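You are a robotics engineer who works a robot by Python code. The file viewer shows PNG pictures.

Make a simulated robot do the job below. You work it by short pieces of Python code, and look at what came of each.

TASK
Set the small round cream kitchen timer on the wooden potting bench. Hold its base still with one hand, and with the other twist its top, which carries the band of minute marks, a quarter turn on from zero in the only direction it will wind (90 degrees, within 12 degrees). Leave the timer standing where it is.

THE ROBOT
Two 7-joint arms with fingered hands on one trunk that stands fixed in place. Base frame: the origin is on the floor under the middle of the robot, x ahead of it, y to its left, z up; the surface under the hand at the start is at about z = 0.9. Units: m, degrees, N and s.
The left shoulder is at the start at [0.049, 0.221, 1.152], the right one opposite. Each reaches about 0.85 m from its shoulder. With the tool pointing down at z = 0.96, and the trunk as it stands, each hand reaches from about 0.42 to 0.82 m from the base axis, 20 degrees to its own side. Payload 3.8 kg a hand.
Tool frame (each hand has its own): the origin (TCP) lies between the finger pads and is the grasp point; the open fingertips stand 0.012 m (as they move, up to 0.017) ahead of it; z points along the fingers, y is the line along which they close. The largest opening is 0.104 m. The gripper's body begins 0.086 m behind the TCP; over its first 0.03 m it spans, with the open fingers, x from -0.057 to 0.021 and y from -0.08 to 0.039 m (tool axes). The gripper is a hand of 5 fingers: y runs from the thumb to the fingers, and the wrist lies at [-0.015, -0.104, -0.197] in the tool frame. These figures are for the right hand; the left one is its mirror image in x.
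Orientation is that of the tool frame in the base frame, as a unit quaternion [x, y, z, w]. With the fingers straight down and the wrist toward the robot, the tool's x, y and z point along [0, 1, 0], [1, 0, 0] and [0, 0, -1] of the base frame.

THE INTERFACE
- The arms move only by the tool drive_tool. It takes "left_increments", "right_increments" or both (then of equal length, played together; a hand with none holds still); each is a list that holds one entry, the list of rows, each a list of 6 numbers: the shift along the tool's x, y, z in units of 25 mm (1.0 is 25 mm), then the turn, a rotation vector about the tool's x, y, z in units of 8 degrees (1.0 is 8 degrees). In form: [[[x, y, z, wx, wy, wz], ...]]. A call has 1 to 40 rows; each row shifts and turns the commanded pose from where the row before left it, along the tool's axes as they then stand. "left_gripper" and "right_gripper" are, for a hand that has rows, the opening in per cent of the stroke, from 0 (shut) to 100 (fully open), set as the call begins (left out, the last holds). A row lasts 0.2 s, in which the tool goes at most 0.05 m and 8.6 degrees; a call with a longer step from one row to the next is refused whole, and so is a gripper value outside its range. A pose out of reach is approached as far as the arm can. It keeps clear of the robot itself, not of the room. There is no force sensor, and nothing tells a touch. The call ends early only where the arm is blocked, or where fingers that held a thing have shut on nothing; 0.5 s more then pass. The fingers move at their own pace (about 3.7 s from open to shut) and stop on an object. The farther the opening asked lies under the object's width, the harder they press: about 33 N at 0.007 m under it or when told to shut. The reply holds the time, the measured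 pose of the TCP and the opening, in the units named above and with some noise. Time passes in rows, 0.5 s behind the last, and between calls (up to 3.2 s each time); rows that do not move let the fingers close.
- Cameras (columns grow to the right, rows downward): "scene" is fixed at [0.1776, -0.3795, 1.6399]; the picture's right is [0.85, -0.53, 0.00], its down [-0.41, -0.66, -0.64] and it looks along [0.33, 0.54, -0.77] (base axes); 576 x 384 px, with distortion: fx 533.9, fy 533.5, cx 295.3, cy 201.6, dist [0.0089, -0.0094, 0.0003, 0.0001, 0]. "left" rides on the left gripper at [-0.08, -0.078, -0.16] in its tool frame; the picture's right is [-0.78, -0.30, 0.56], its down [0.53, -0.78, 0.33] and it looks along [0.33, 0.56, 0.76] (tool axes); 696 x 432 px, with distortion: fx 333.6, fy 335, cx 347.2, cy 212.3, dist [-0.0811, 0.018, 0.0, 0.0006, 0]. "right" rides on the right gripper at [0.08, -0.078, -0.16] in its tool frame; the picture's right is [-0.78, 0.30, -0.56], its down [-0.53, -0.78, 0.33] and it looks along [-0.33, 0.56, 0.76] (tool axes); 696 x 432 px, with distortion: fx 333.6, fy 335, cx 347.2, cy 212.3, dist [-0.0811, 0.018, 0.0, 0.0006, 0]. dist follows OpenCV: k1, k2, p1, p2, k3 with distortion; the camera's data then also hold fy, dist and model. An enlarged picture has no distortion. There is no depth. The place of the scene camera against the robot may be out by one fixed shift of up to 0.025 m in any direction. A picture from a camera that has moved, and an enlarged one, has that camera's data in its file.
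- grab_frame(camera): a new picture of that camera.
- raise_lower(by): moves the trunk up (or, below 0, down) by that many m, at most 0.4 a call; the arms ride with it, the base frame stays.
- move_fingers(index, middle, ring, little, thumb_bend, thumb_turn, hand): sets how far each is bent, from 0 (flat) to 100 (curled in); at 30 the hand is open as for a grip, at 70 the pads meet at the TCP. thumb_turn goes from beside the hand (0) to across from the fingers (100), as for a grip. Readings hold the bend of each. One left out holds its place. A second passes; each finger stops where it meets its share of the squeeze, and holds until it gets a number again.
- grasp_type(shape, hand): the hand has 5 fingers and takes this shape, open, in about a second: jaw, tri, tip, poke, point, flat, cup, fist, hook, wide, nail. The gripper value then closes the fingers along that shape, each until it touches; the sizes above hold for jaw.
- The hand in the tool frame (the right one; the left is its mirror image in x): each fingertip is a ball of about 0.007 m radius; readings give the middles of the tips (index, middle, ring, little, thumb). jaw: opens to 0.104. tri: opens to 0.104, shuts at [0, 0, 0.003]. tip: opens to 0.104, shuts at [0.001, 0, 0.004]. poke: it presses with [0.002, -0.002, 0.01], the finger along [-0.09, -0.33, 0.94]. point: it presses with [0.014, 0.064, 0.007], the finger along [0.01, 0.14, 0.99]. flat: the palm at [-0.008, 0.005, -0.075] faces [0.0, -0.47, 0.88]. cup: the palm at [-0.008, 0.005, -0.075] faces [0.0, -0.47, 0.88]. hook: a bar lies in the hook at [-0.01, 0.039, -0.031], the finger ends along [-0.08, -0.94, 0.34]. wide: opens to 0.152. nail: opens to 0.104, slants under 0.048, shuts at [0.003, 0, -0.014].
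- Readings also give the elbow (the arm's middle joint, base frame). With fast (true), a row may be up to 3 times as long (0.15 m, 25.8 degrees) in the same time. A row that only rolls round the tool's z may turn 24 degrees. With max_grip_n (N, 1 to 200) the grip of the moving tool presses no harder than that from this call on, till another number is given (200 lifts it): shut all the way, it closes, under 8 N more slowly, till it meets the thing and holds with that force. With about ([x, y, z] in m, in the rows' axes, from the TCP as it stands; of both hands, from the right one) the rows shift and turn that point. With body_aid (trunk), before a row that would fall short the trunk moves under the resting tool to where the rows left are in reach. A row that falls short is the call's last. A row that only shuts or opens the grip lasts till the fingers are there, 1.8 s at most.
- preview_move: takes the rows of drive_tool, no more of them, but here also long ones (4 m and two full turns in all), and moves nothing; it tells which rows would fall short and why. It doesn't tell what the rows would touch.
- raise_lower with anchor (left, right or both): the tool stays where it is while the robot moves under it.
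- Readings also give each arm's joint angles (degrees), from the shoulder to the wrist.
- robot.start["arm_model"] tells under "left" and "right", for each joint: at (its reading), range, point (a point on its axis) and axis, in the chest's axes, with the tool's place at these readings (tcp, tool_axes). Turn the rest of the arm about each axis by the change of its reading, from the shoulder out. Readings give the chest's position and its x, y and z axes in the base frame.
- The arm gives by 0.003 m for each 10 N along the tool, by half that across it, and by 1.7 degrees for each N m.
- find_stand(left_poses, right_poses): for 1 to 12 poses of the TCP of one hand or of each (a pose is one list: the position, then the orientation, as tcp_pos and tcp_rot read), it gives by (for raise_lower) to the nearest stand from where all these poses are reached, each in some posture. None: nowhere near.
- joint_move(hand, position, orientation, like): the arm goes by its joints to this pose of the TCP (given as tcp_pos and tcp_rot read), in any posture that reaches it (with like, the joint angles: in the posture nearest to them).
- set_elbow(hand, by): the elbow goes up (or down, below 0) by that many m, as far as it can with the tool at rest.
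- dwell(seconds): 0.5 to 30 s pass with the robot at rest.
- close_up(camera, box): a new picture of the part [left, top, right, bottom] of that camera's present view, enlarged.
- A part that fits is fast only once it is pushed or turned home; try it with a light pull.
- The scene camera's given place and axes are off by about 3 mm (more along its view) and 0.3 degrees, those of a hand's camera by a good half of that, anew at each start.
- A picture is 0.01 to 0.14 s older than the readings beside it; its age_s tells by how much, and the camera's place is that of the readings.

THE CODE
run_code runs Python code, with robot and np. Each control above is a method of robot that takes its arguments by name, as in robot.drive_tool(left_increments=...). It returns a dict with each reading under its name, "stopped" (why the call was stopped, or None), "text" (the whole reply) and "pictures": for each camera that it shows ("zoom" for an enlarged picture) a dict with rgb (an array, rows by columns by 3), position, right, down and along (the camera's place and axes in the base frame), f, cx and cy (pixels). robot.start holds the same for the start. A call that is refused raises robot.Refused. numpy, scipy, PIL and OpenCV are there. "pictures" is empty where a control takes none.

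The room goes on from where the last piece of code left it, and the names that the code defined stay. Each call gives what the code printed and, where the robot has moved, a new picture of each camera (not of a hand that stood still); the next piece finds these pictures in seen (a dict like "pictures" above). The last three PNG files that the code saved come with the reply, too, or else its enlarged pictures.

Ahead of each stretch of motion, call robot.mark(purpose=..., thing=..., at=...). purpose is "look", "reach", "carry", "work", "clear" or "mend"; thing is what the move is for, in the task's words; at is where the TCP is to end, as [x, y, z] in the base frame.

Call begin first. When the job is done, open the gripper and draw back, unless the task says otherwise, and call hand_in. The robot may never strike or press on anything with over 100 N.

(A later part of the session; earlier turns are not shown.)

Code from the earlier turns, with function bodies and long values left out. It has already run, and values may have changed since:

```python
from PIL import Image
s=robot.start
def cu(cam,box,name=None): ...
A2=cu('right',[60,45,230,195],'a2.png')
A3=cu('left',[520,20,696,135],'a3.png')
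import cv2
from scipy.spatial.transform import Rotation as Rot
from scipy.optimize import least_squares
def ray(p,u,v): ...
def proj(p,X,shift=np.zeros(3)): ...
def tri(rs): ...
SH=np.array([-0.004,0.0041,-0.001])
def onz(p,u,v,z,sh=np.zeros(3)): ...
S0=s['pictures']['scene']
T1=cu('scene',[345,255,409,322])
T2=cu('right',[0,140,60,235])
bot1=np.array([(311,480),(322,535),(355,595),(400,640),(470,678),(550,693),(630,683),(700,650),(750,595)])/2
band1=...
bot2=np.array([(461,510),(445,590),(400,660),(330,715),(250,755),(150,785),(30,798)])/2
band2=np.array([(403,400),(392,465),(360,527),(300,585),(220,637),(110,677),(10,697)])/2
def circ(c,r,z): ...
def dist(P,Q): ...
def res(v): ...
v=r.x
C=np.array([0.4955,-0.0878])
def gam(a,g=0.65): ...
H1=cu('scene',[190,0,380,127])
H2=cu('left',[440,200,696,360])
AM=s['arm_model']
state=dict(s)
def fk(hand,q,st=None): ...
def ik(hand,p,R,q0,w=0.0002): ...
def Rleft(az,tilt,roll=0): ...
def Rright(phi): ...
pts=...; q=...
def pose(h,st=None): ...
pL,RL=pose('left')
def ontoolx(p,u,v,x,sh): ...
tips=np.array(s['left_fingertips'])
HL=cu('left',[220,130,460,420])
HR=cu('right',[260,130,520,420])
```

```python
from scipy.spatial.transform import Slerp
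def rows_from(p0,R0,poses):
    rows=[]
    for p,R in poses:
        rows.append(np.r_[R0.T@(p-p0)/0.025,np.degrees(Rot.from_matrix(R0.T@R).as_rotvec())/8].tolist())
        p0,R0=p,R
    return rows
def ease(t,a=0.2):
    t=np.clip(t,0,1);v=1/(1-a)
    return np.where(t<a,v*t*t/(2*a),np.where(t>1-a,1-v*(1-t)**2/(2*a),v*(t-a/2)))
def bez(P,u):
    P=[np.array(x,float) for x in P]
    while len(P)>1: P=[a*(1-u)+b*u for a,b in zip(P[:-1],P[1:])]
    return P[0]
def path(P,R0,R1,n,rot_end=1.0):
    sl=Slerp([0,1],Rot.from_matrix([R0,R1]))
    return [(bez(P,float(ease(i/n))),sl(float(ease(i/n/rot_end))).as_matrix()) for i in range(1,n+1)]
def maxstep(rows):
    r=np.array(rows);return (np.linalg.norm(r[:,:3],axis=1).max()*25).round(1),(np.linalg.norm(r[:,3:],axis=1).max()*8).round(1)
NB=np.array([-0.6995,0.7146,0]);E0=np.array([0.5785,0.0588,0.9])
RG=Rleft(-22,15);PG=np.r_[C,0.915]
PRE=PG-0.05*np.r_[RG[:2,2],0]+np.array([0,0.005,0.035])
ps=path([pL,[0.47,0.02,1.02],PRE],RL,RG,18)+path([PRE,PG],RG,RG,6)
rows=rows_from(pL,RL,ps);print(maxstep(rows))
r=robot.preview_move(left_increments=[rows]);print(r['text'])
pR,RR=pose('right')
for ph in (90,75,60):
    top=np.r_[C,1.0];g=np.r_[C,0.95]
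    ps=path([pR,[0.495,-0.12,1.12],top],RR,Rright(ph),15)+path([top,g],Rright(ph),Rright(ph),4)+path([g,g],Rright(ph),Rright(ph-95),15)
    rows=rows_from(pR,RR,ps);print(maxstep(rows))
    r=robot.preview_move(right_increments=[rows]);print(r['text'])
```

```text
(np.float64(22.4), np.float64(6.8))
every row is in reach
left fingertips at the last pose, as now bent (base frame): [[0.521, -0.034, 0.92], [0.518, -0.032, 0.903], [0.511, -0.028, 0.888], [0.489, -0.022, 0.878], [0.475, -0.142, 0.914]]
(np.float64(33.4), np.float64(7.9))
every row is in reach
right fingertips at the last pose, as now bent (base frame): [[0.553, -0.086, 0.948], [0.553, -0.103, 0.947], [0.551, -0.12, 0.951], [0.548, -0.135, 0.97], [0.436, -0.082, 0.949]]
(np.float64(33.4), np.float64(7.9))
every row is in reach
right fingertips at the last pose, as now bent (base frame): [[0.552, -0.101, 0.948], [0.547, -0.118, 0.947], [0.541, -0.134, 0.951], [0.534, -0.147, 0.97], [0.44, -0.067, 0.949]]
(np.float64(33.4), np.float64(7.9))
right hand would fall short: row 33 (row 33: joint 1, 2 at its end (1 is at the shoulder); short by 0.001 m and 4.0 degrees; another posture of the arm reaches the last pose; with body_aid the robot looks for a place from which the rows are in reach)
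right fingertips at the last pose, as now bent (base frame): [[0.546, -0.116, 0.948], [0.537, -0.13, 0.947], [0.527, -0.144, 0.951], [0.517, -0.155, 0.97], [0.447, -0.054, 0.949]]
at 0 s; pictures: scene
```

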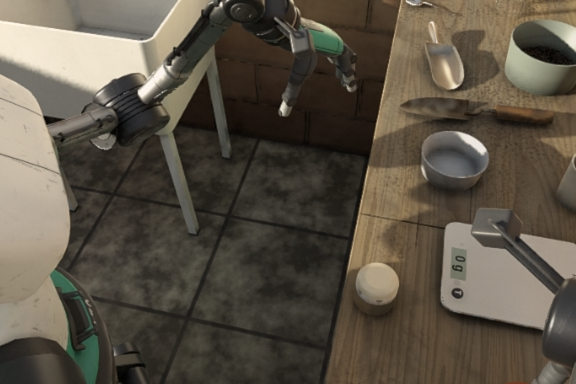

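```python
def upd(r):
    for k,v in r.items():
        if k not in('pictures',): state[k]=v
    print(r['text'])
    return r
robot.mark(purpose='reach',thing='base of the kitchen timer',at=PG.tolist())
r=upd(robot.move_fingers(hand='left',middle=0,ring=0,little=0))
```

```text
t: 1.3
left_tcp_pos: [0.5434, 0.1495, 1.1096]
left_tcp_rot: [0.707, 0.707, 0.0, 0.0]
left_finger_gap: 0.1033
left_shape: fingers
left_bend: [30.0, 2.0, 0.0, 6.0, 31.0, 98.0]
left_fingertips: [[-0.0064, 0.0575, 0.0035], [0.0115, 0.1041, -0.0168], [0.0325, 0.098, -0.0225], [0.051, 0.071, -0.0308], [-0.0004, -0.0601, 0.002]]
left_joint angles: [71.9, 25.3, -28.9, 105.6, 37.7, -115.1, 36.3]
left_elbow: [0.3006, 0.3335, 1.0572]
right_tcp_pos: [0.4949, -0.3445, 1.1628]
right_tcp_rot: [0.708, 0.707, 0.0, 0.0]
right_finger_gap: 0.1036
right_shape: jaw
right_bend: [30.0, 30.0, 30.0, 30.0, 30.0, 97.0]
right_fingertips: [[0.0059, 0.0582, 0.0033], [-0.011, 0.0592, 0.0039], [-0.0285, 0.0588, 0.0002], [-0.0438, 0.0574, -0.0191], [0.0003, -0.0585, 0.0024]]
right_joint angles: [0.9, 116.0, 27.4, 105.5, 103.8, -67.0, 28.1]
right_elbow: [0.093, -0.4753, 1.2894]
trunk travel left (down, up): [-0.23, 0.227]
chest position: [0.0097, 0.0, 1.1581]
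chest axes: [[0.9908, 0.0, -0.1357], [0.0, 1.0, 0.0001], [0.1357, -0.0001, 0.9908]]
at 1 s; pictures: scene
```

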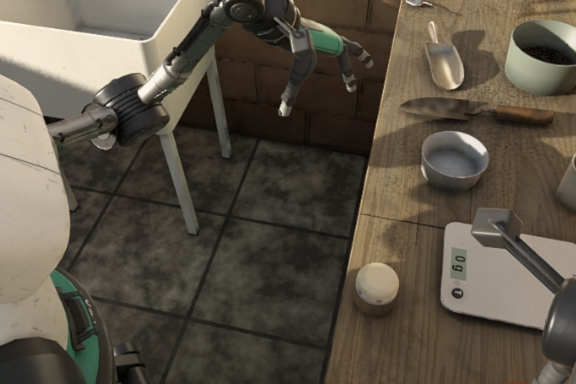

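```python
def seg(a,b,r0,r1,n=6): return [(np.array(a)*(1-t)+np.array(b)*t,r0*(1-t)+r1*t) for t in np.linspace(0,1,n)]
def lefthand():
    T=np.array(state['left_fingertips'])
    return {'index':seg([-0.012,0.026,-0.08],T[0],0.011,0.007),'middle':seg([0.011,0.026,-0.08],T[1],0.012,0.008),
     'ring':seg([0.03,0.02,-0.08],T[2],0.012,0.008),'little':seg([0.046,0.002,-0.075],T[3],0.012,0.008),
     'thumb':seg([0,-0.03,-0.10],[0,-0.043,-0.053],0.022,0.014)+seg([0,-0.043,-0.053],T[4],0.013,0.008),
     'palm':seg([0.04,0.0,-0.08],[0.035,-0.045,-0.12],0.018,0.025),'wrist':seg([0.015,-0.062,-0.142],[0.015,-0.104,-0.197],0.048,0.06)}
def benchclear(X,r):
    o=(X-E0)@NB;h=X[2]-0.9
    return (np.hypot(max(o,0),max(h,0)) if (o>0 or h>0) else max(o,h))-r
def clear(p,R):
    return {k:round(1000*min(benchclear(p+R@c,r) for c,r in v)) for k,v in lefthand().items()}
for az in(-10,-14,-18,-22):
    for tilt in(12,16,20):
        R=Rleft(az,tilt);p=PG-R[:,2]*0.005
        q,e=ik('left',p,R,np.array([42,6,-78,101,-44,-98,155.]))
        print(az,tilt,clear(p,R),q.round(0),round(e,3))
# edge from left camera
for uv in[(215,121),(300,137),(500,182),(600,206),(690,227)]:
    X=onz(H2,*uv,0.899);print(X,(X-E0)@NB)
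for uv in[(269,0),(225,235),(170,510),(121,760)]:
    X=onz(T1,uv[0]/2,uv[1]/2,0.899,SH);print(X,(X-E0)@NB)
print((np.r_[C,0.9]-E0)@NB)
```

```text
-10 12 {'index': 15, 'middle': 26, 'ring': 26, 'little': 14, 'thumb': 8, 'palm': 8, 'wrist': 0} [  41.   -5.  -77.   88.  -52. -109.  166.] 0.0
-10 16 {'index': 15, 'middle': 27, 'ring': 27, 'little': 15, 'thumb': 8, 'palm': 10, 'wrist': 6} [  41.   -6.  -76.   89.  -50. -110.  162.] 0.0
-10 20 {'index': 15, 'middle': 28, 'ring': 29, 'little': 16, 'thumb': 8, 'palm': 12, 'wrist': 13} [  41.   -6.  -74.   90.  -47. -111.  159.] 0.0
-14 12 {'index': 15, 'middle': 21, 'ring': 25, 'little': 17, 'thumb': 8, 'palm': 13, 'wrist': 7} [  40.   -2.  -78.   91.  -51. -106.  165.] 0.0
-14 16 {'index': 15, 'middle': 22, 'ring': 27, 'little': 19, 'thumb': 8, 'palm': 14, 'wrist': 13} [  40.   -3.  -76.   93.  -48. -107.  161.] 0.0
-14 20 {'index': 15, 'middle': 23, 'ring': 28, 'little': 20, 'thumb': 8, 'palm': 16, 'wrist': 19} [  41.   -3.  -75.   94.  -46. -108.  158.] 0.0
-18 12 {'index': 15, 'middle': 16, 'ring': 21, 'little': 19, 'thumb': 8, 'palm': 16, 'wrist': 15} [  40.    1.  -78.   95.  -50. -103.  164.] 0.0
-18 16 {'index': 15, 'middle': 17, 'ring': 22, 'little': 21, 'thumb': 8, 'palm': 17, 'wrist': 19} [  40.    0.  -76.   96.  -47. -104.  160.] 0.0
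-18 20 {'index': 15, 'middle': 18, 'ring': 23, 'little': 23, 'thumb': 8, 'palm': 19, 'wrist': 25} [  41.   -0.  -75.   97.  -44. -105.  157.] 0.0
-22 12 {'index': 15, 'middle': 11, 'ring': 15, 'little': 16, 'thumb': 8, 'palm': 19, 'wrist': 22} [  40.    4.  -78.   99.  -49. -100.  164.] 0.0
-22 16 {'index': 15, 'middle': 12, 'ring': 17, 'little': 18, 'thumb': 8, 'palm': 20, 'wrist': 26} [  40.    4.  -77.  100.  -46. -101.  160.] 0.0
-22 20 {'index': 15, 'middle': 13, 'ring': 18, 'little': 21, 'thumb': 8, 'palm': 22, 'wrist': 31} [  41.    3.  -75.  101.  -43. -102.  156.] 0.0
[0.5724 0.0599 0.899 ] 0.005016869934104117
[0.5518 0.0381 0.899 ] 0.0038516892750048476
[ 0.5092 -0.0033  0.899 ] 0.0041074742367818405
[ 0.4911 -0.0202  0.899 ] 0.00470296320577308
[ 0.4766 -0.034   0.899 ] 0.004998528477433263
[ 0.5116 -0.0024  0.899 ] 0.0030817461424169097
[ 0.4833 -0.0314  0.899 ] 0.00212595757647379
[ 0.4518 -0.0631  0.899 ] 0.0015383855660550158
[ 0.4249 -0.0903  0.899 ] 0.0009076789022607958
-0.04670186
at 1 s; pictures: none, as the robot has not moved
```

```python
RG=Rleft(-18,16);PG=np.r_[C,0.915]-RG[:,2]*0.005
hz=np.r_[RG[:2,2],0];hz/=np.linalg.norm(hz)
PRE=PG-0.04*hz+np.array([0,0.004,0.028])
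pL,RL=pose('left')
ps=path([pL,[0.49,0.06,1.06],PRE+np.array([-0.02,0.015,0.04]),PRE],RL,RG,19,0.95)
for p,R in ps[::2]+[ps[-1]]:
    hs=[(p+R@c,r) for v in lefthand().values() for c,r in v]
    dt=min(np.hypot(max(np.linalg.norm(X[:2]-C)-0.031,0),max(X[2]-0.965,0))-r for X,r in hs)
    print(p,min(clear(p,R).values()),round(dt*1000))
rows=rows_from(pL,RL,ps);print(maxstep(rows))
r=robot.preview_move(left_increments=[rows+rows_from(PRE,RG,path([PRE,PG],RG,RG,4))]);print(r['text'])
if r['text'].startswith('every row'):
    robot.mark(purpose='reach',thing='base of the kitchen timer',at=PG.tolist())
    r=upd(robot.drive_tool(left_increments=[rows]));print(r['stopped'])
    cmdL=(PRE,RG)
    p,R=pose('left');print(p-PRE,np.degrees(Rot.from_matrix(R@RG.T).as_rotvec()))
```

```text
[0.542  0.1472 1.1083] 203 239
[0.5309 0.1282 1.0976] 196 212
[0.5109 0.0926 1.0765] 180 164
[0.4914 0.0556 1.0532] 151 116
[0.4744 0.0202 1.0293] 118 77
[ 0.4608 -0.0117  1.0058] 89 49
[ 0.4519 -0.0385  0.9833] 66 36
[ 0.4488 -0.0583  0.9628] 50 35
[ 0.4511 -0.068   0.9487] 40 33
[ 0.4529 -0.07    0.9444] 36 32
[ 0.4529 -0.07    0.9444] 36 32
(np.float64(24.1), np.float64(6.9))
every row is in reach
left fingertips at the last pose, as now bent (base frame): [[0.513, -0.031, 0.921], [0.504, 0.019, 0.91], [0.491, 0.018, 0.891], [0.471, -0.003, 0.876], [0.474, -0.143, 0.916]]
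t: 5.4
left_tcp_pos: [0.4524, -0.0691, 0.943]
left_tcp_rot: [0.126, 0.789, -0.094, 0.594]
left_finger_gap: 0.1032
left_shape: fingers
left_bend: [30.0, 0.0, 0.0, 0.0, 31.0, 99.0]
left_fingertips: [[-0.0064, 0.0575, 0.0035], [0.0108, 0.1055, -0.0194], [0.0331, 0.0975, -0.0238], [0.0527, 0.0772, -0.0372], [-0.0004, -0.0601, 0.002]]
left_joint angles: [28.2, 0.6, -70.7, 107.9, -60.1, -102.1, 149.0]
left_elbow: [0.1608, 0.1985, 0.8815]
right_tcp_pos: [0.4948, -0.3444, 1.1631]
right_tcp_rot: [0.708, 0.707, 0.0, 0.0]
right_finger_gap: 0.1036
right_shape: jaw
right_bend: [30.0, 30.0, 30.0, 30.0, 30.0, 97.0]
right_fingertips: [[0.0059, 0.0582, 0.0033], [-0.011, 0.0592, 0.0039], [-0.0285, 0.0588, 0.0002], [-0.0438, 0.0574, -0.0191], [0.0003, -0.0585, 0.0024]]
right_joint angles: [0.9, 116.1, 27.5, 105.4, 103.9, -67.1, 28.2]
right_elbow: [0.0914, -0.4744, 1.287]
left joints allow a turn about the tool's z of: [250.0, -40.0]
trunk travel left (down, up): [-0.23, 0.227]
chest position: [0.0098, -0.0001, 1.1577]
chest axes: [[0.9907, 0.0, -0.136], [0.0, 1.0, 0.0002], [0.136, -0.0002, 0.9907]]
None
[-0.0005  0.0009 -0.0014] [ 0.0936  0.0365 -0.088 ]
at 5 s; pictures: scene, left
```

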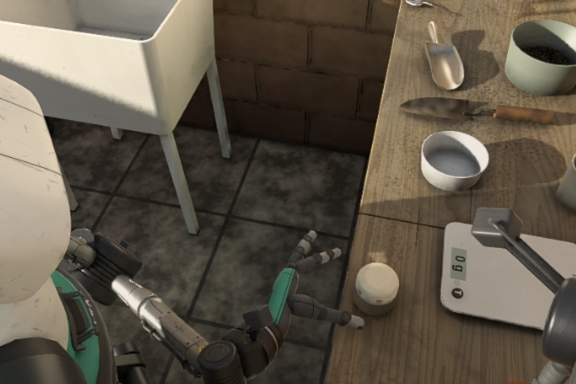

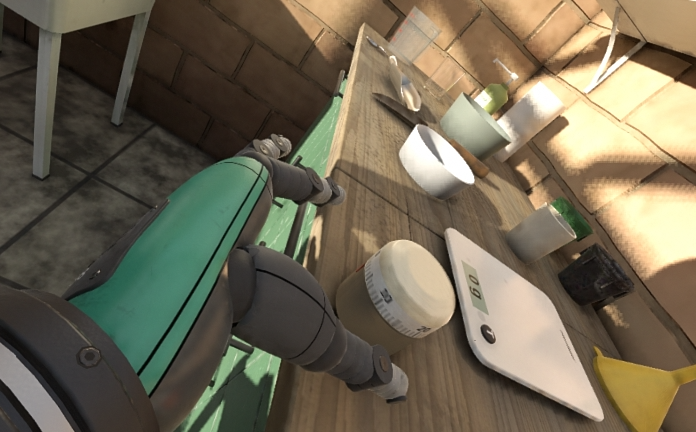

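```python
T3=cu('left',[320,225,470,370])
im=cv2.resize(gam(T3['rgb']),None,fx=2,fy=2,interpolation=cv2.INTER_CUBIC)
Image.fromarray(im).save('a1.png')
for rr,zz,col in [(v[2],v[4],(255,0,0)),(v[3],v[5],(0,255,0)),(v[3],v[5]+0.014,(0,0,255)),(v[3]-0.002,v[5]+0.022,(255,0,255)),(v[3]*0.6,v[5]+0.029,(255,255,0))]:
    for q in proj(T3,circ(v[:2],rr,zz))[::12]*2: cv2.circle(im,tuple(int(x) for x in q),2,col,-1)
Image.fromarray(im).save('a2.png')
S3=cu('scene',[260,220,420,350]);Image.fromarray(gam(S3['rgb'])).resize((1152,768),Image.LANCZOS).save('a3.png')
```

```text
at 5 s; pictures: a1.png, a2.png, a3.png
```

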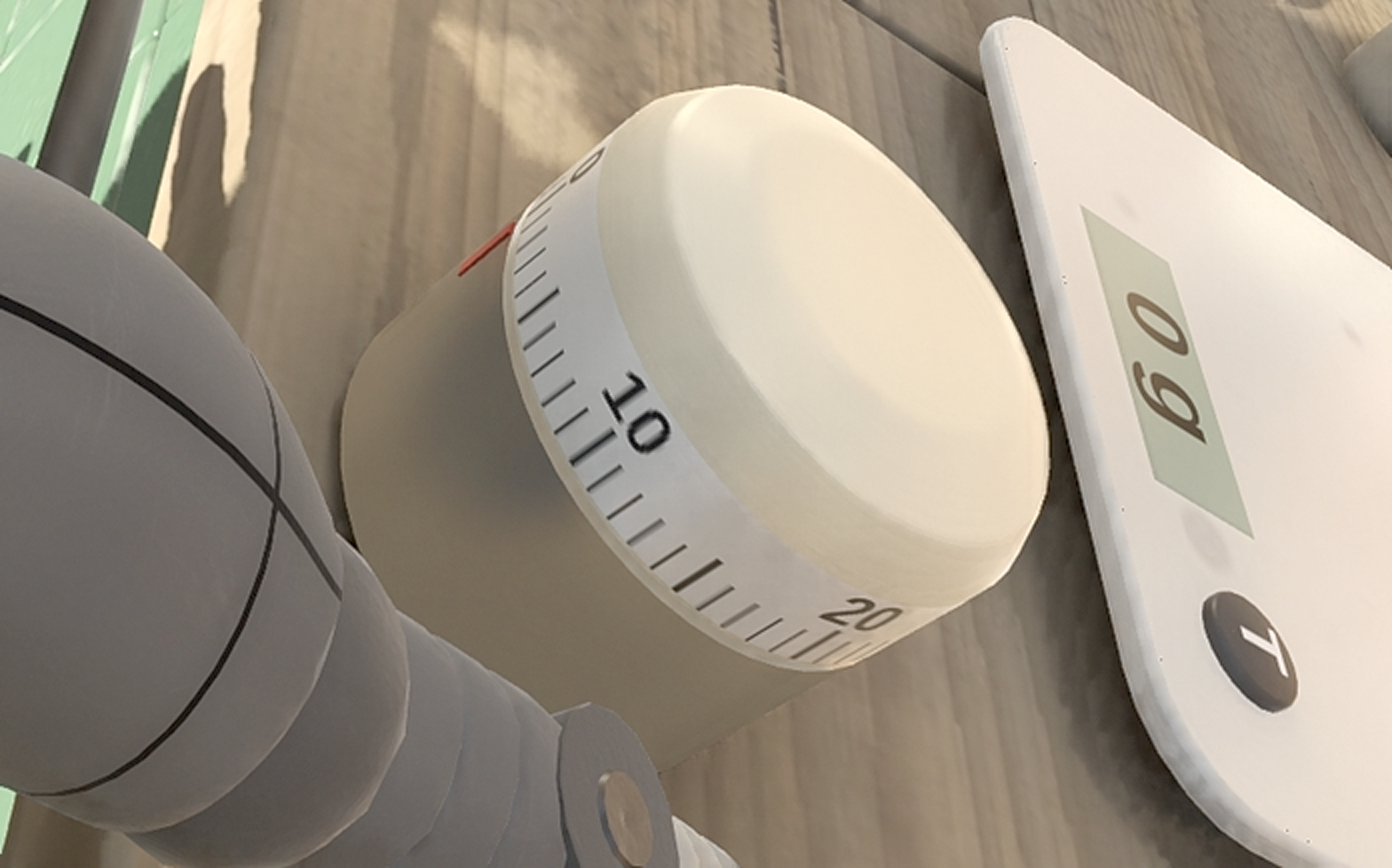

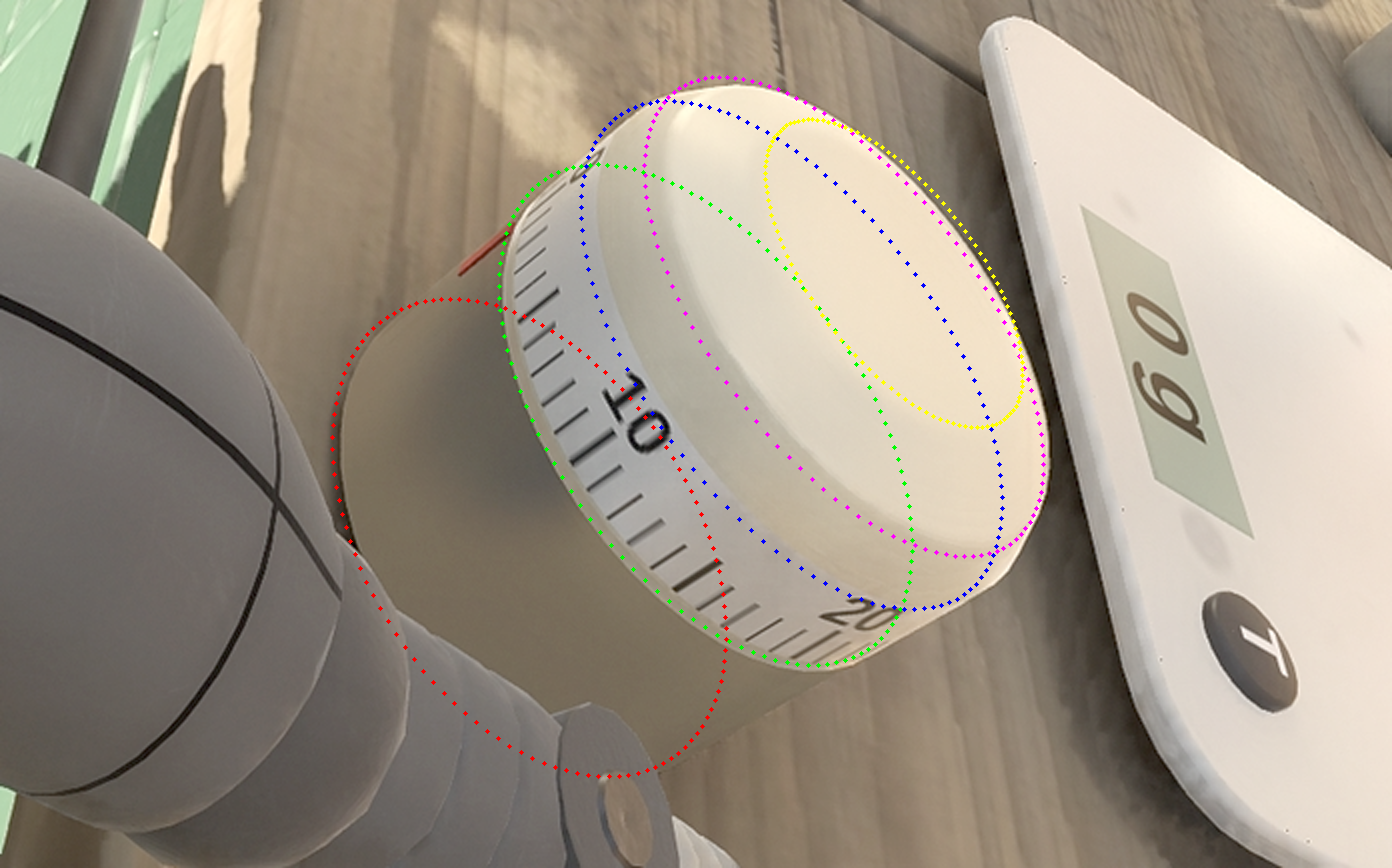

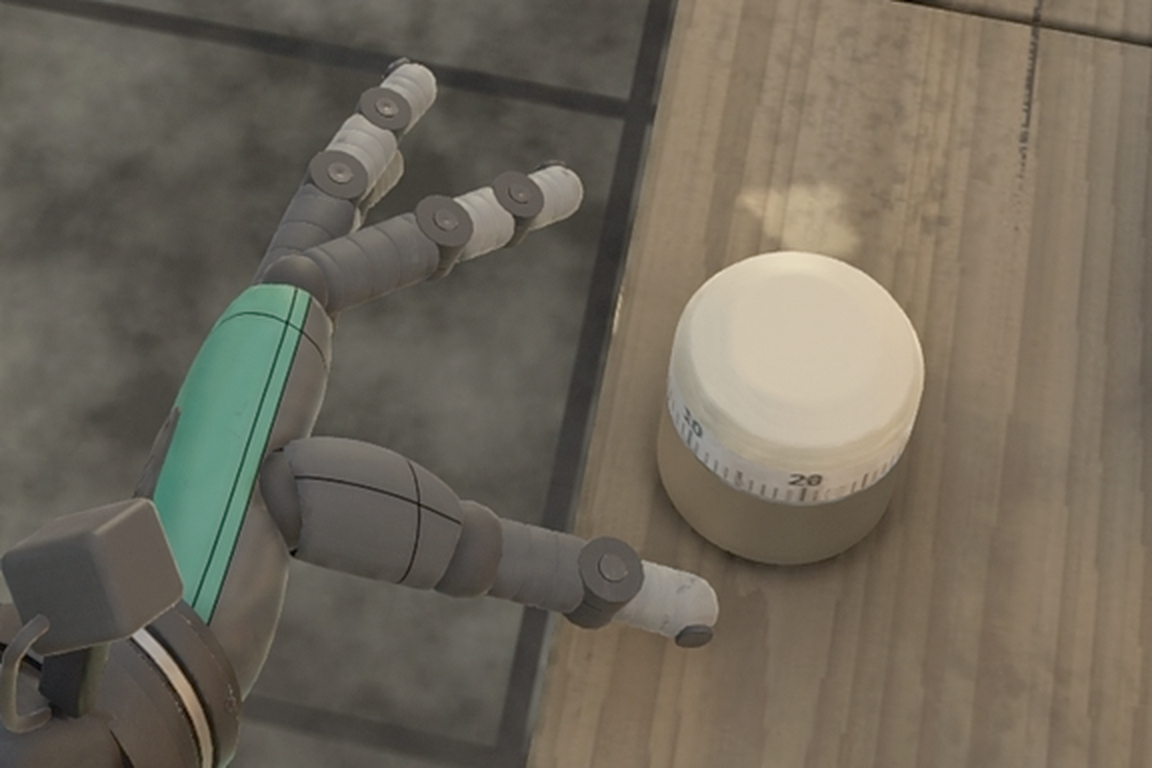

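```python
bot3=np.array([(343,420),(352,375),(375,335),(343,480),(354,535),(665,771),(700,750)])/2
band3=np.array([(504,290),(510,345),(535,425),(570,495),(620,557),(680,615),(750,657),(810,671),(512,238)])/2
def res(v):
    c=v[:2];rb,rt,z0,z1=v[2:6];s1=v[6:9];s2=v[9:12];s3=v[12:15]
    return np.r_[dist(bot1,proj(T1,circ(c,rb,z0),SH+s1)),dist(band1,proj(T1,circ(c,rt,z1),SH+s1)),dist(bot2,proj(T2,circ(c,rb,z0),s2)),dist(band2,proj(T2,circ(c,rt,z1),s2)),
      dist(bot3,proj(T3,circ(c,rb,z0),s3)),dist(band3,proj(T3,circ(c,rt,z1),s3)),s1/0.003,s2/0.002,s3/0.0015]
r=least_squares(res,np.r_[v,np.ones(9)*1e-4],x_scale=0.001,jac=lambda x:np.stack([(res(x+e*1e-4)-res(x-e*1e-4))/2e-4 for e in np.eye(15)],1))
print(r.x,np.abs(r.fun).max())
for uv,(a,b,c) in zip([(1081,205),(1169,263),(1255,540),(1155,479)],pts):
    print(tri([ray(T3,uv[0]/2,uv[1]/2),ray(A2,*b),ray(A3,*c)]))
```

```text
[ 0.4958 -0.0882  0.0312  0.0312  0.9025  0.9337  0.0005 -0.0002 -0.0006  0.0004 -0.0006  0.     -0.0003  0.0004  0.0002] 1.0978106674840453
Traceback (most recent call last):
  File "code14", line 11, in <module>
    print(tri([ray(T3,uv[0]/2,uv[1]/2),ray(A2,*b),ray(A3,*c)]))
                                       ~~~^^^^^^^
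TypeError: Value after * must be an iterable, not numpy.float64
at 5 s; pictures: none, as the robot has not moved
```

```python
C=np.array([0.4958,-0.0882])
PG=np.r_[C,0.9155]-RG[:,2]*0.005
pL,RL=pose('left')
ps=path([pL,PG-0.015*hz+np.array([0,0,0.003]),PG],RL,RG,6)
rows=rows_from(pL,RL,ps);print(maxstep(rows),clear(PG,RG))
robot.mark(purpose='reach',thing='base of the kitchen timer',at=PG.tolist())
r=upd(robot.drive_tool(left_increments=[rows]));print(r['stopped'])
p,R=pose('left');print(p-PG,np.degrees(Rot.from_matrix(R@RG.T).as_rotvec()))
S3=cu('scene',[280,220,440,350]);Image.fromarray(gam(S3['rgb'])).resize((1152,768),Image.LANCZOS).save('a3.png')
```

```text
(np.float64(13.0), np.float64(0.0)) {'index': 15, 'middle': 20, 'ring': 23, 'little': 21, 'thumb': 9, 'palm': 17, 'wrist': 19}
t: 6.9
left_tcp_pos: [0.4905, -0.0864, 0.9168]
left_tcp_rot: [0.124, 0.789, -0.096, 0.595]
left_finger_gap: 0.1032
left_shape: fingers
left_bend: [30.0, 0.0, 0.0, 0.0, 31.0, 99.0]
left_fingertips: [[-0.0064, 0.0575, 0.0035], [0.0108, 0.1055, -0.0194], [0.0331, 0.0975, -0.0238], [0.0527, 0.0772, -0.0372], [-0.0004, -0.0601, 0.002]]
left_joint angles: [33.3, -1.8, -70.6, 96.8, -54.9, -99.1, 156.0]
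left_elbow: [0.1813, 0.1855, 0.8932]
right_tcp_pos: [0.495, -0.3446, 1.1627]
right_tcp_rot: [0.708, 0.707, -0.001, -0.001]
right_finger_gap: 0.1036
right_shape: jaw
right_bend: [30.0, 30.0, 30.0, 30.0, 30.0, 97.0]
right_fingertips: [[0.0059, 0.0582, 0.0033], [-0.011, 0.0592, 0.0039], [-0.0285, 0.0588, 0.0002], [-0.0438, 0.0574, -0.0191], [0.0003, -0.0585, 0.0024]]
right_joint angles: [0.9, 116.0, 27.4, 105.5, 103.8, -67.0, 28.2]
right_elbow: [0.0924, -0.4754, 1.2882]
left joints allow a turn about the tool's z of: [250.0, -30.0]
trunk travel left (down, up): [-0.23, 0.227]
chest position: [0.0098, -0.0001, 1.1581]
chest axes: [[0.9908, 0.0, -0.1357], [0.0, 1.0, 0.0002], [0.1357, -0.0002, 0.9908]]
None
[-0.0007  0.0003 -0.0001] [-0.2376 -0.0037 -0.0327]
at 7 s; pictures: scene, left, a3.png
```

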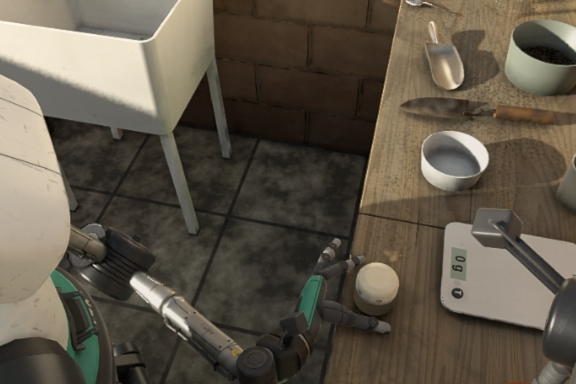

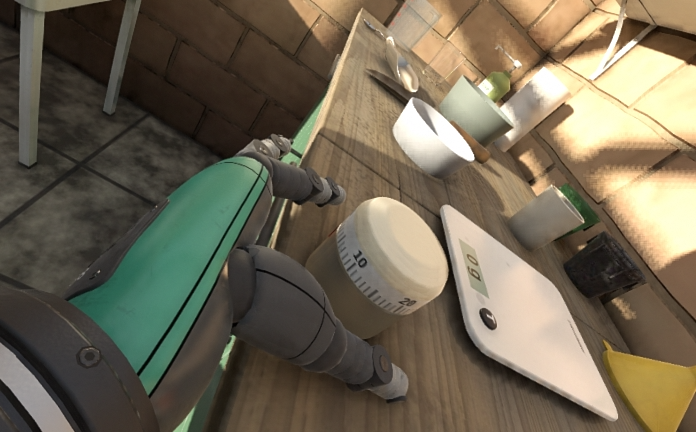

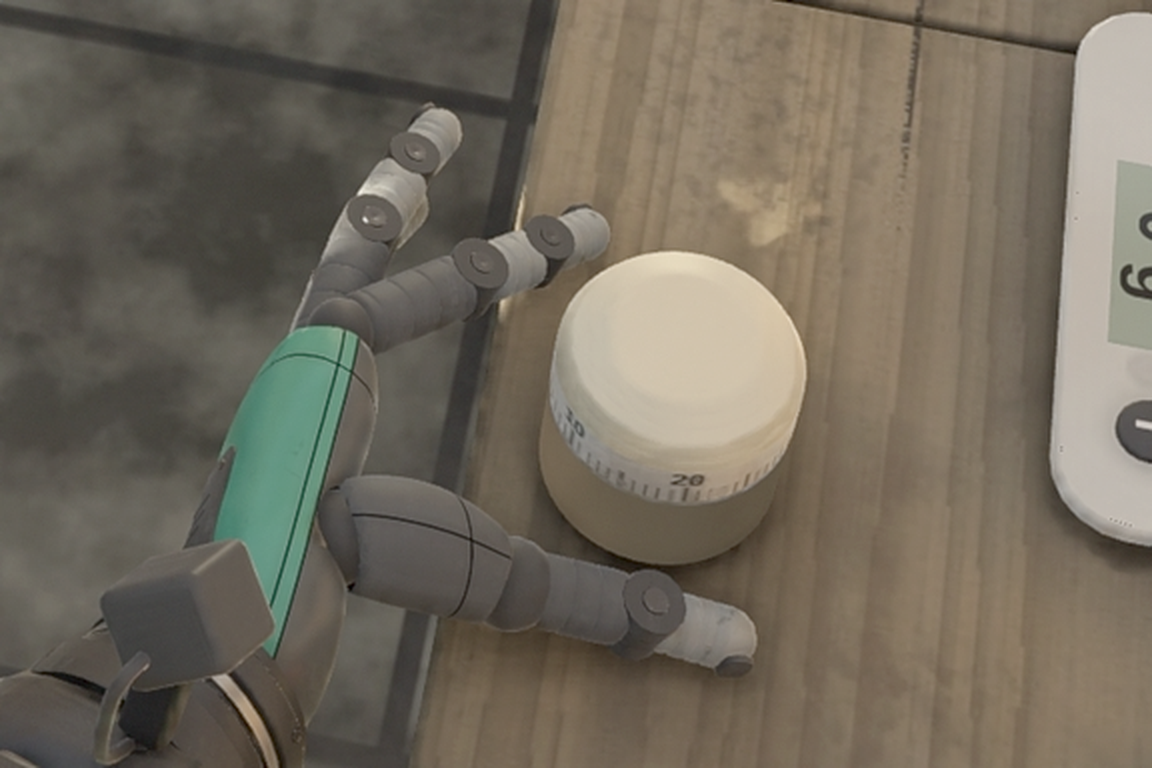

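```python
robot.mark(purpose='reach',thing='base of the kitchen timer',at=PG.tolist())
r=upd(robot.move_fingers(hand='left',index=57,thumb_bend=57))
p,R=pose('left');T=np.array(state['left_fingertips'])@R.T+p
for i in(0,4): print(T[i],np.linalg.norm(T[i,:2]-C),np.degrees(np.arctan2(*(T[i,:2]-C)[::-1])))
def overlay(P,name,sh=np.zeros(3),c=None):
    c=C if c is None else c
    im=cv2.resize(gam(P['rgb']),None,fx=2,fy=2,interpolation=cv2.INTER_CUBIC)
    for rr,zz,col in [(0.0312,0.9025,(255,0,0)),(0.0312,0.9337,(0,255,0))]:
        for q in proj(P,circ(c,rr,zz),sh)[::20]*2: cv2.circle(im,tuple(int(x) for x in q),1,col,-1)
    Image.fromarray(im).save(name)
SH2=SH+np.array([0.0005,-0.0002,-0.0006])
S4=cu('scene',[320,240,430,335]);overlay(S4,'a1.png',SH2)
T4=cu('left',[280,180,470,380]);overlay(T4,'a2.png')
```

```text
t: 8.2
left_tcp_pos: [0.4906, -0.0862, 0.9167]
left_tcp_rot: [0.124, 0.789, -0.096, 0.595]
left_finger_gap: 0.0588
left_shape: fingers
left_bend: [51.0, 0.0, 0.0, 0.0, 33.0, 100.0]
left_fingertips: [[-0.0058, 0.0302, 0.0048], [0.0108, 0.1055, -0.0194], [0.0331, 0.0975, -0.0238], [0.0527, 0.0772, -0.0372], [-0.0023, -0.0443, 0.0037]]
left_joint angles: [33.2, -1.7, -70.6, 96.8, -54.9, -99.0, 156.0]
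left_elbow: [0.1813, 0.1855, 0.8932]
right_tcp_pos: [0.4949, -0.3445, 1.1627]
right_tcp_rot: [0.708, 0.707, 0.0, 0.0]
right_finger_gap: 0.1036
right_shape: jaw
right_bend: [30.0, 30.0, 30.0, 30.0, 30.0, 97.0]
right_fingertips: [[0.0059, 0.0582, 0.0033], [-0.011, 0.0592, 0.0039], [-0.0285, 0.0588, 0.0002], [-0.0438, 0.0574, -0.0191], [0.0003, -0.0585, 0.0024]]
right_joint angles: [0.9, 116.0, 27.4, 105.5, 103.8, -67.0, 28.2]
right_elbow: [0.092, -0.4771, 1.2904]
trunk travel left (down, up): [-0.23, 0.227]
chest position: [0.0097, -0.0001, 1.1581]
chest axes: [[0.9908, 0.0, -0.1357], [0.0, 1.0, 0.0001], [0.1357, -0.0001, 0.9908]]
[ 0.5059 -0.0594  0.9208] 0.03051530203202773 70.75912869007873
[ 0.4809 -0.1296  0.9181] 0.04402439558328715 -109.82219942637506
at 8 s; pictures: scene, left, a1.png, a2.png
```

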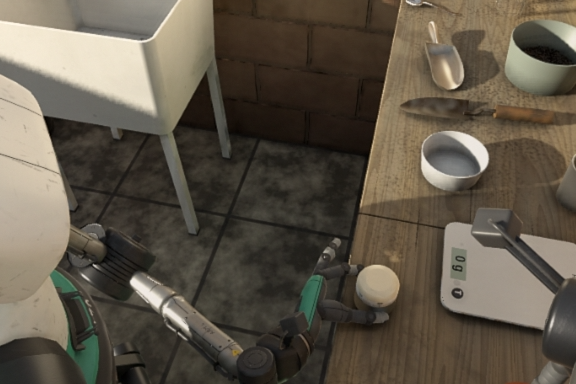

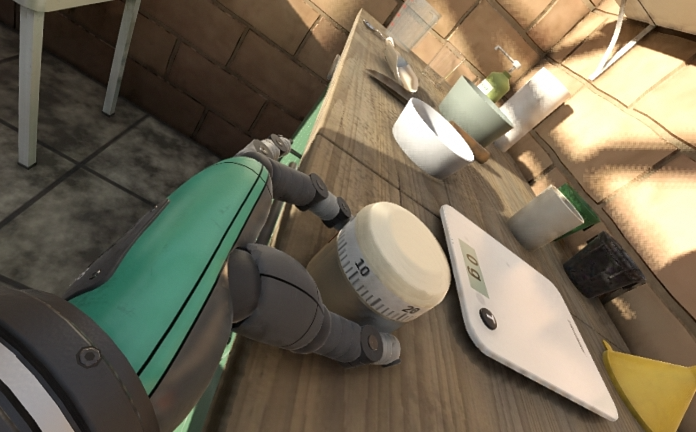

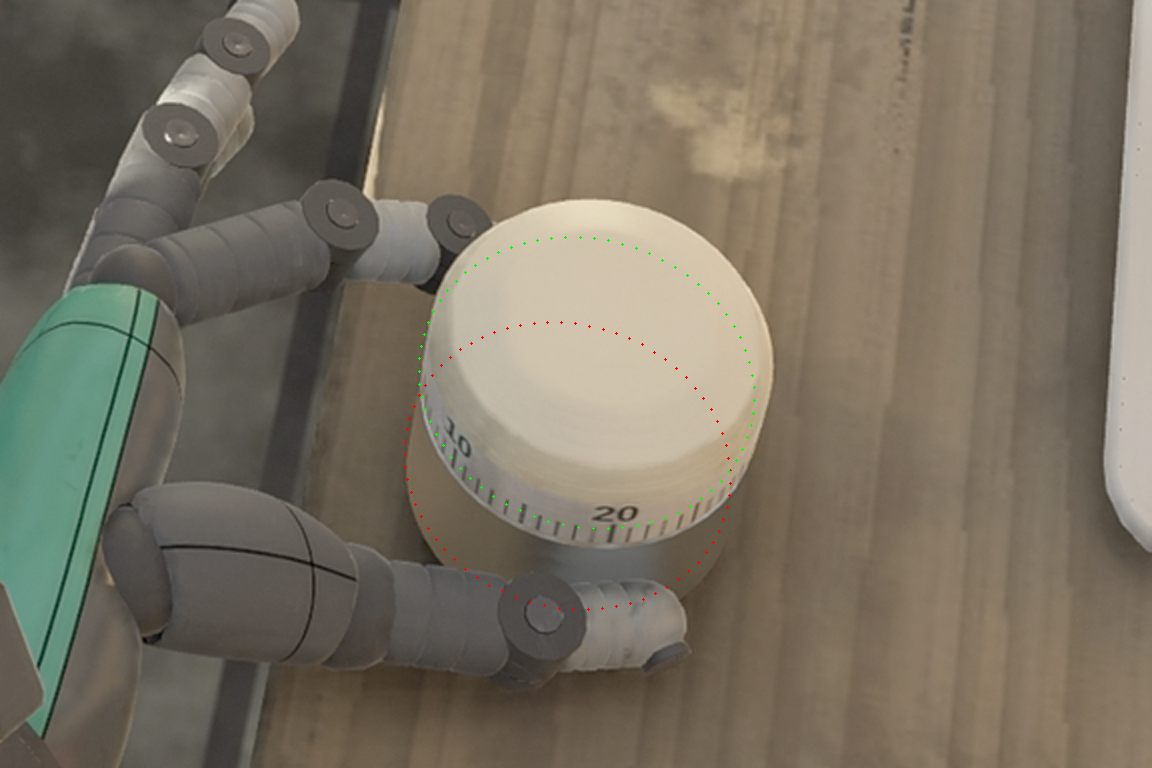

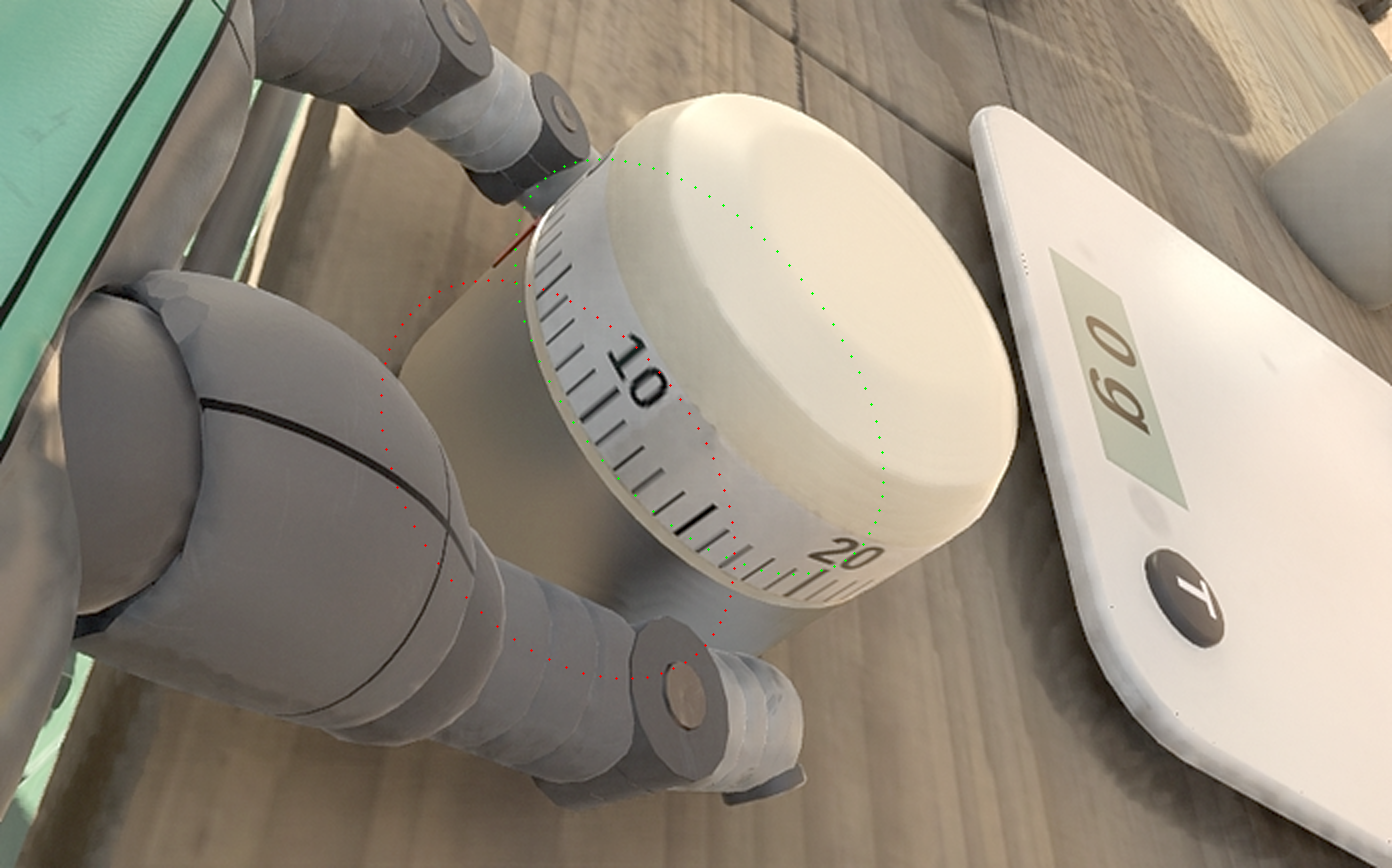

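```python
S5=cu('scene',[345,255,409,322]);T5=cu('left',[310,190,470,345])
Image.fromarray(cv2.resize(gam(S5['rgb']),None,fx=2,fy=2,interpolation=cv2.INTER_CUBIC)).save('a1.png')
Image.fromarray(cv2.resize(gam(T5['rgb']),None,fx=2,fy=2,interpolation=cv2.INTER_CUBIC)).save('a2.png')
g=robot.grab_frame(camera='left');print(g.keys(),g['text'])
```

```text
dict_keys(['stopped', 'text', 'taken', 'pictures']) taken
at 8 s; pictures: a1.png, a2.png
```

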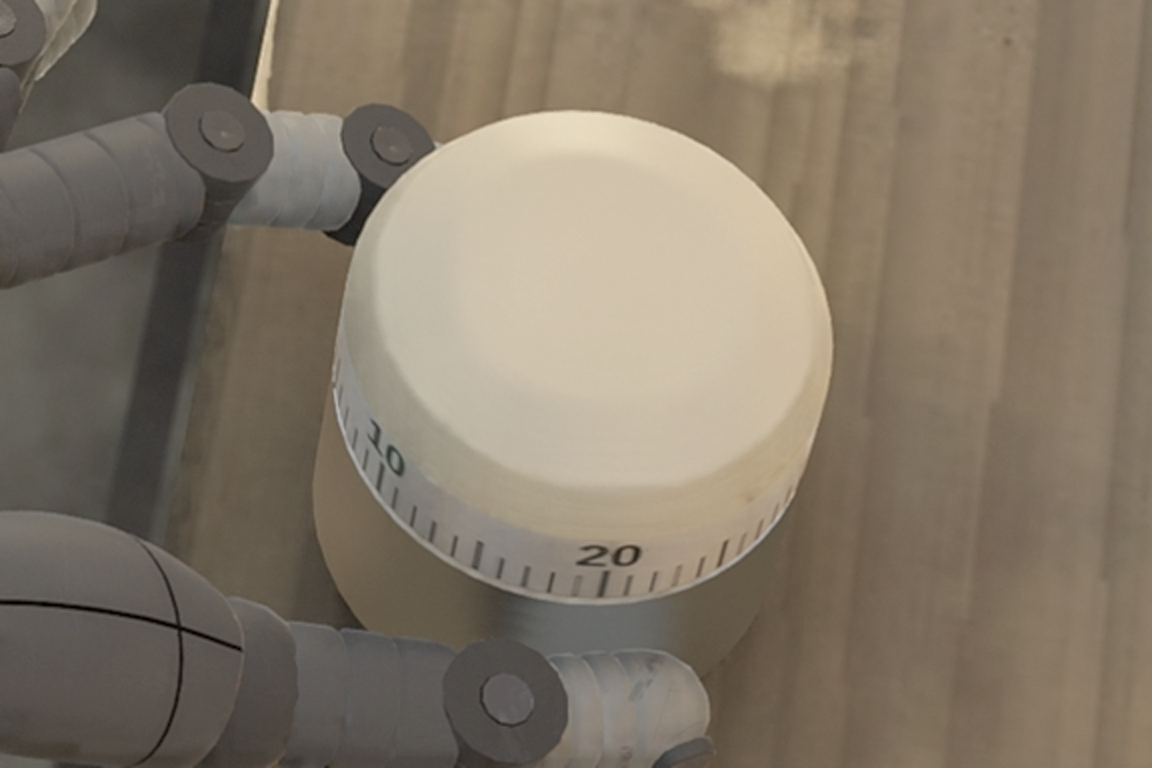

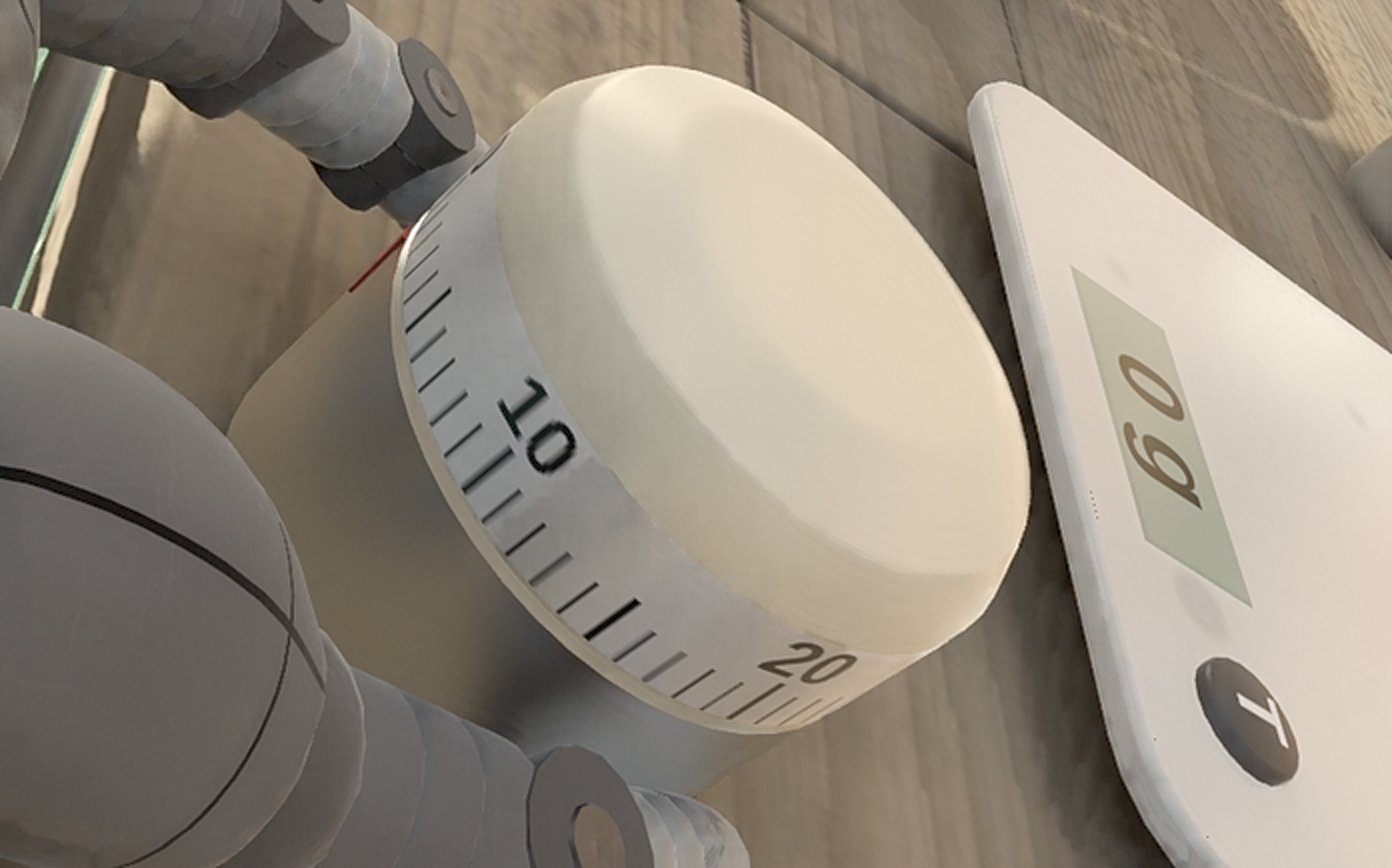

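```python
def tickpts(c,a0,ms,z=0.9356,r=0.0313):
    a=np.radians(a0+6*np.array(ms));return np.stack([c[0]+r*np.cos(a),c[1]+r*np.sin(a),z+0*a],1)
def fitticks(obs,x0):
    def f(x): return np.concatenate([(proj(P,tickpts(x[:2],x[2],list(d),x[3]),sh)-np.array(list(d.values()))/2).ravel() for P,sh,d in obs])
    r=least_squares(f,x0,x_scale=[.001,.001,1,.001]);return r.x,np.abs(r.fun).max()
Z0=np.zeros(3)
print(fitticks([(T1,SH2,{10:(372,464),15:(468,542),20:(592,571),25:(711,542)}),(T3,Z0,{5:(521,321),10:(573,463),15:(675,590),20:(798,657)})],[*C,118,0.9356]))
x,e=fitticks([(S5,SH2,{10:(379,494),15:(477,570),20:(602,597),25:(720,567)}),(T5,Z0,{5:(406,331),10:(464,492),15:(589,638),20:(729,718)})],[*C,118,0.9356]);print(x,e)
C2=x[:2]
# profile of the top from the left view
im=cv2.resize(gam(T5['rgb']),None,fx=2,fy=2,interpolation=cv2.INTER_CUBIC)
for rr,zz,col in [(0.0312,0.9337,(0,255,0)),(0.0312,0.949,(0,0,255)),(0.0305,0.954,(255,0,255)),(0.027,0.959,(255,0,0)),(0.018,0.962,(255,255,0))]:
    for q in proj(T5,circ(C2,rr,zz))[::12]*2: cv2.circle(im,tuple(int(x) for x in q),2,col,-1)
Image.fromarray(im).save('a2.png')
for n,a,b in[('DIP',(391,144),(441,92)),('tIP',(507,699),(598,845))]:
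    o,d=ray(S5,a[0]/2,a[1]/2);X,e=tri([(o+SH2,d),ray(T5,b[0]/2,b[1]/2)]);print(n,X,np.linalg.norm(X[:2]-C2),np.degrees(np.arctan2(*(X[:2]-C2)[::-1])))
o,d=ray(S4,343/2,213/2);X,e=tri([(o+SH2,d),ray(T4,462/2,20/2)]);print('PIP',X,np.linalg.norm(X[:2]-C2),np.degrees(np.arctan2(*(X[:2]-C2)[::-1])))
```

```text
(array([  0.4958,  -0.0884, 117.7543,   0.9362]), np.float64(1.390092840651164))
[  0.4934  -0.0922 119.3834   0.937 ] 1.4231420109172177
DIP [ 0.4961 -0.0489  0.9345] 0.043335468869925356 86.46464916890912
tIP [ 0.4611 -0.1218  0.9308] 0.043831504398144865 -137.52762442537488
PIP [ 0.4739 -0.0397  0.9441] 0.05600554376942591 110.42710503162014
at 8 s; pictures: a2.png
```

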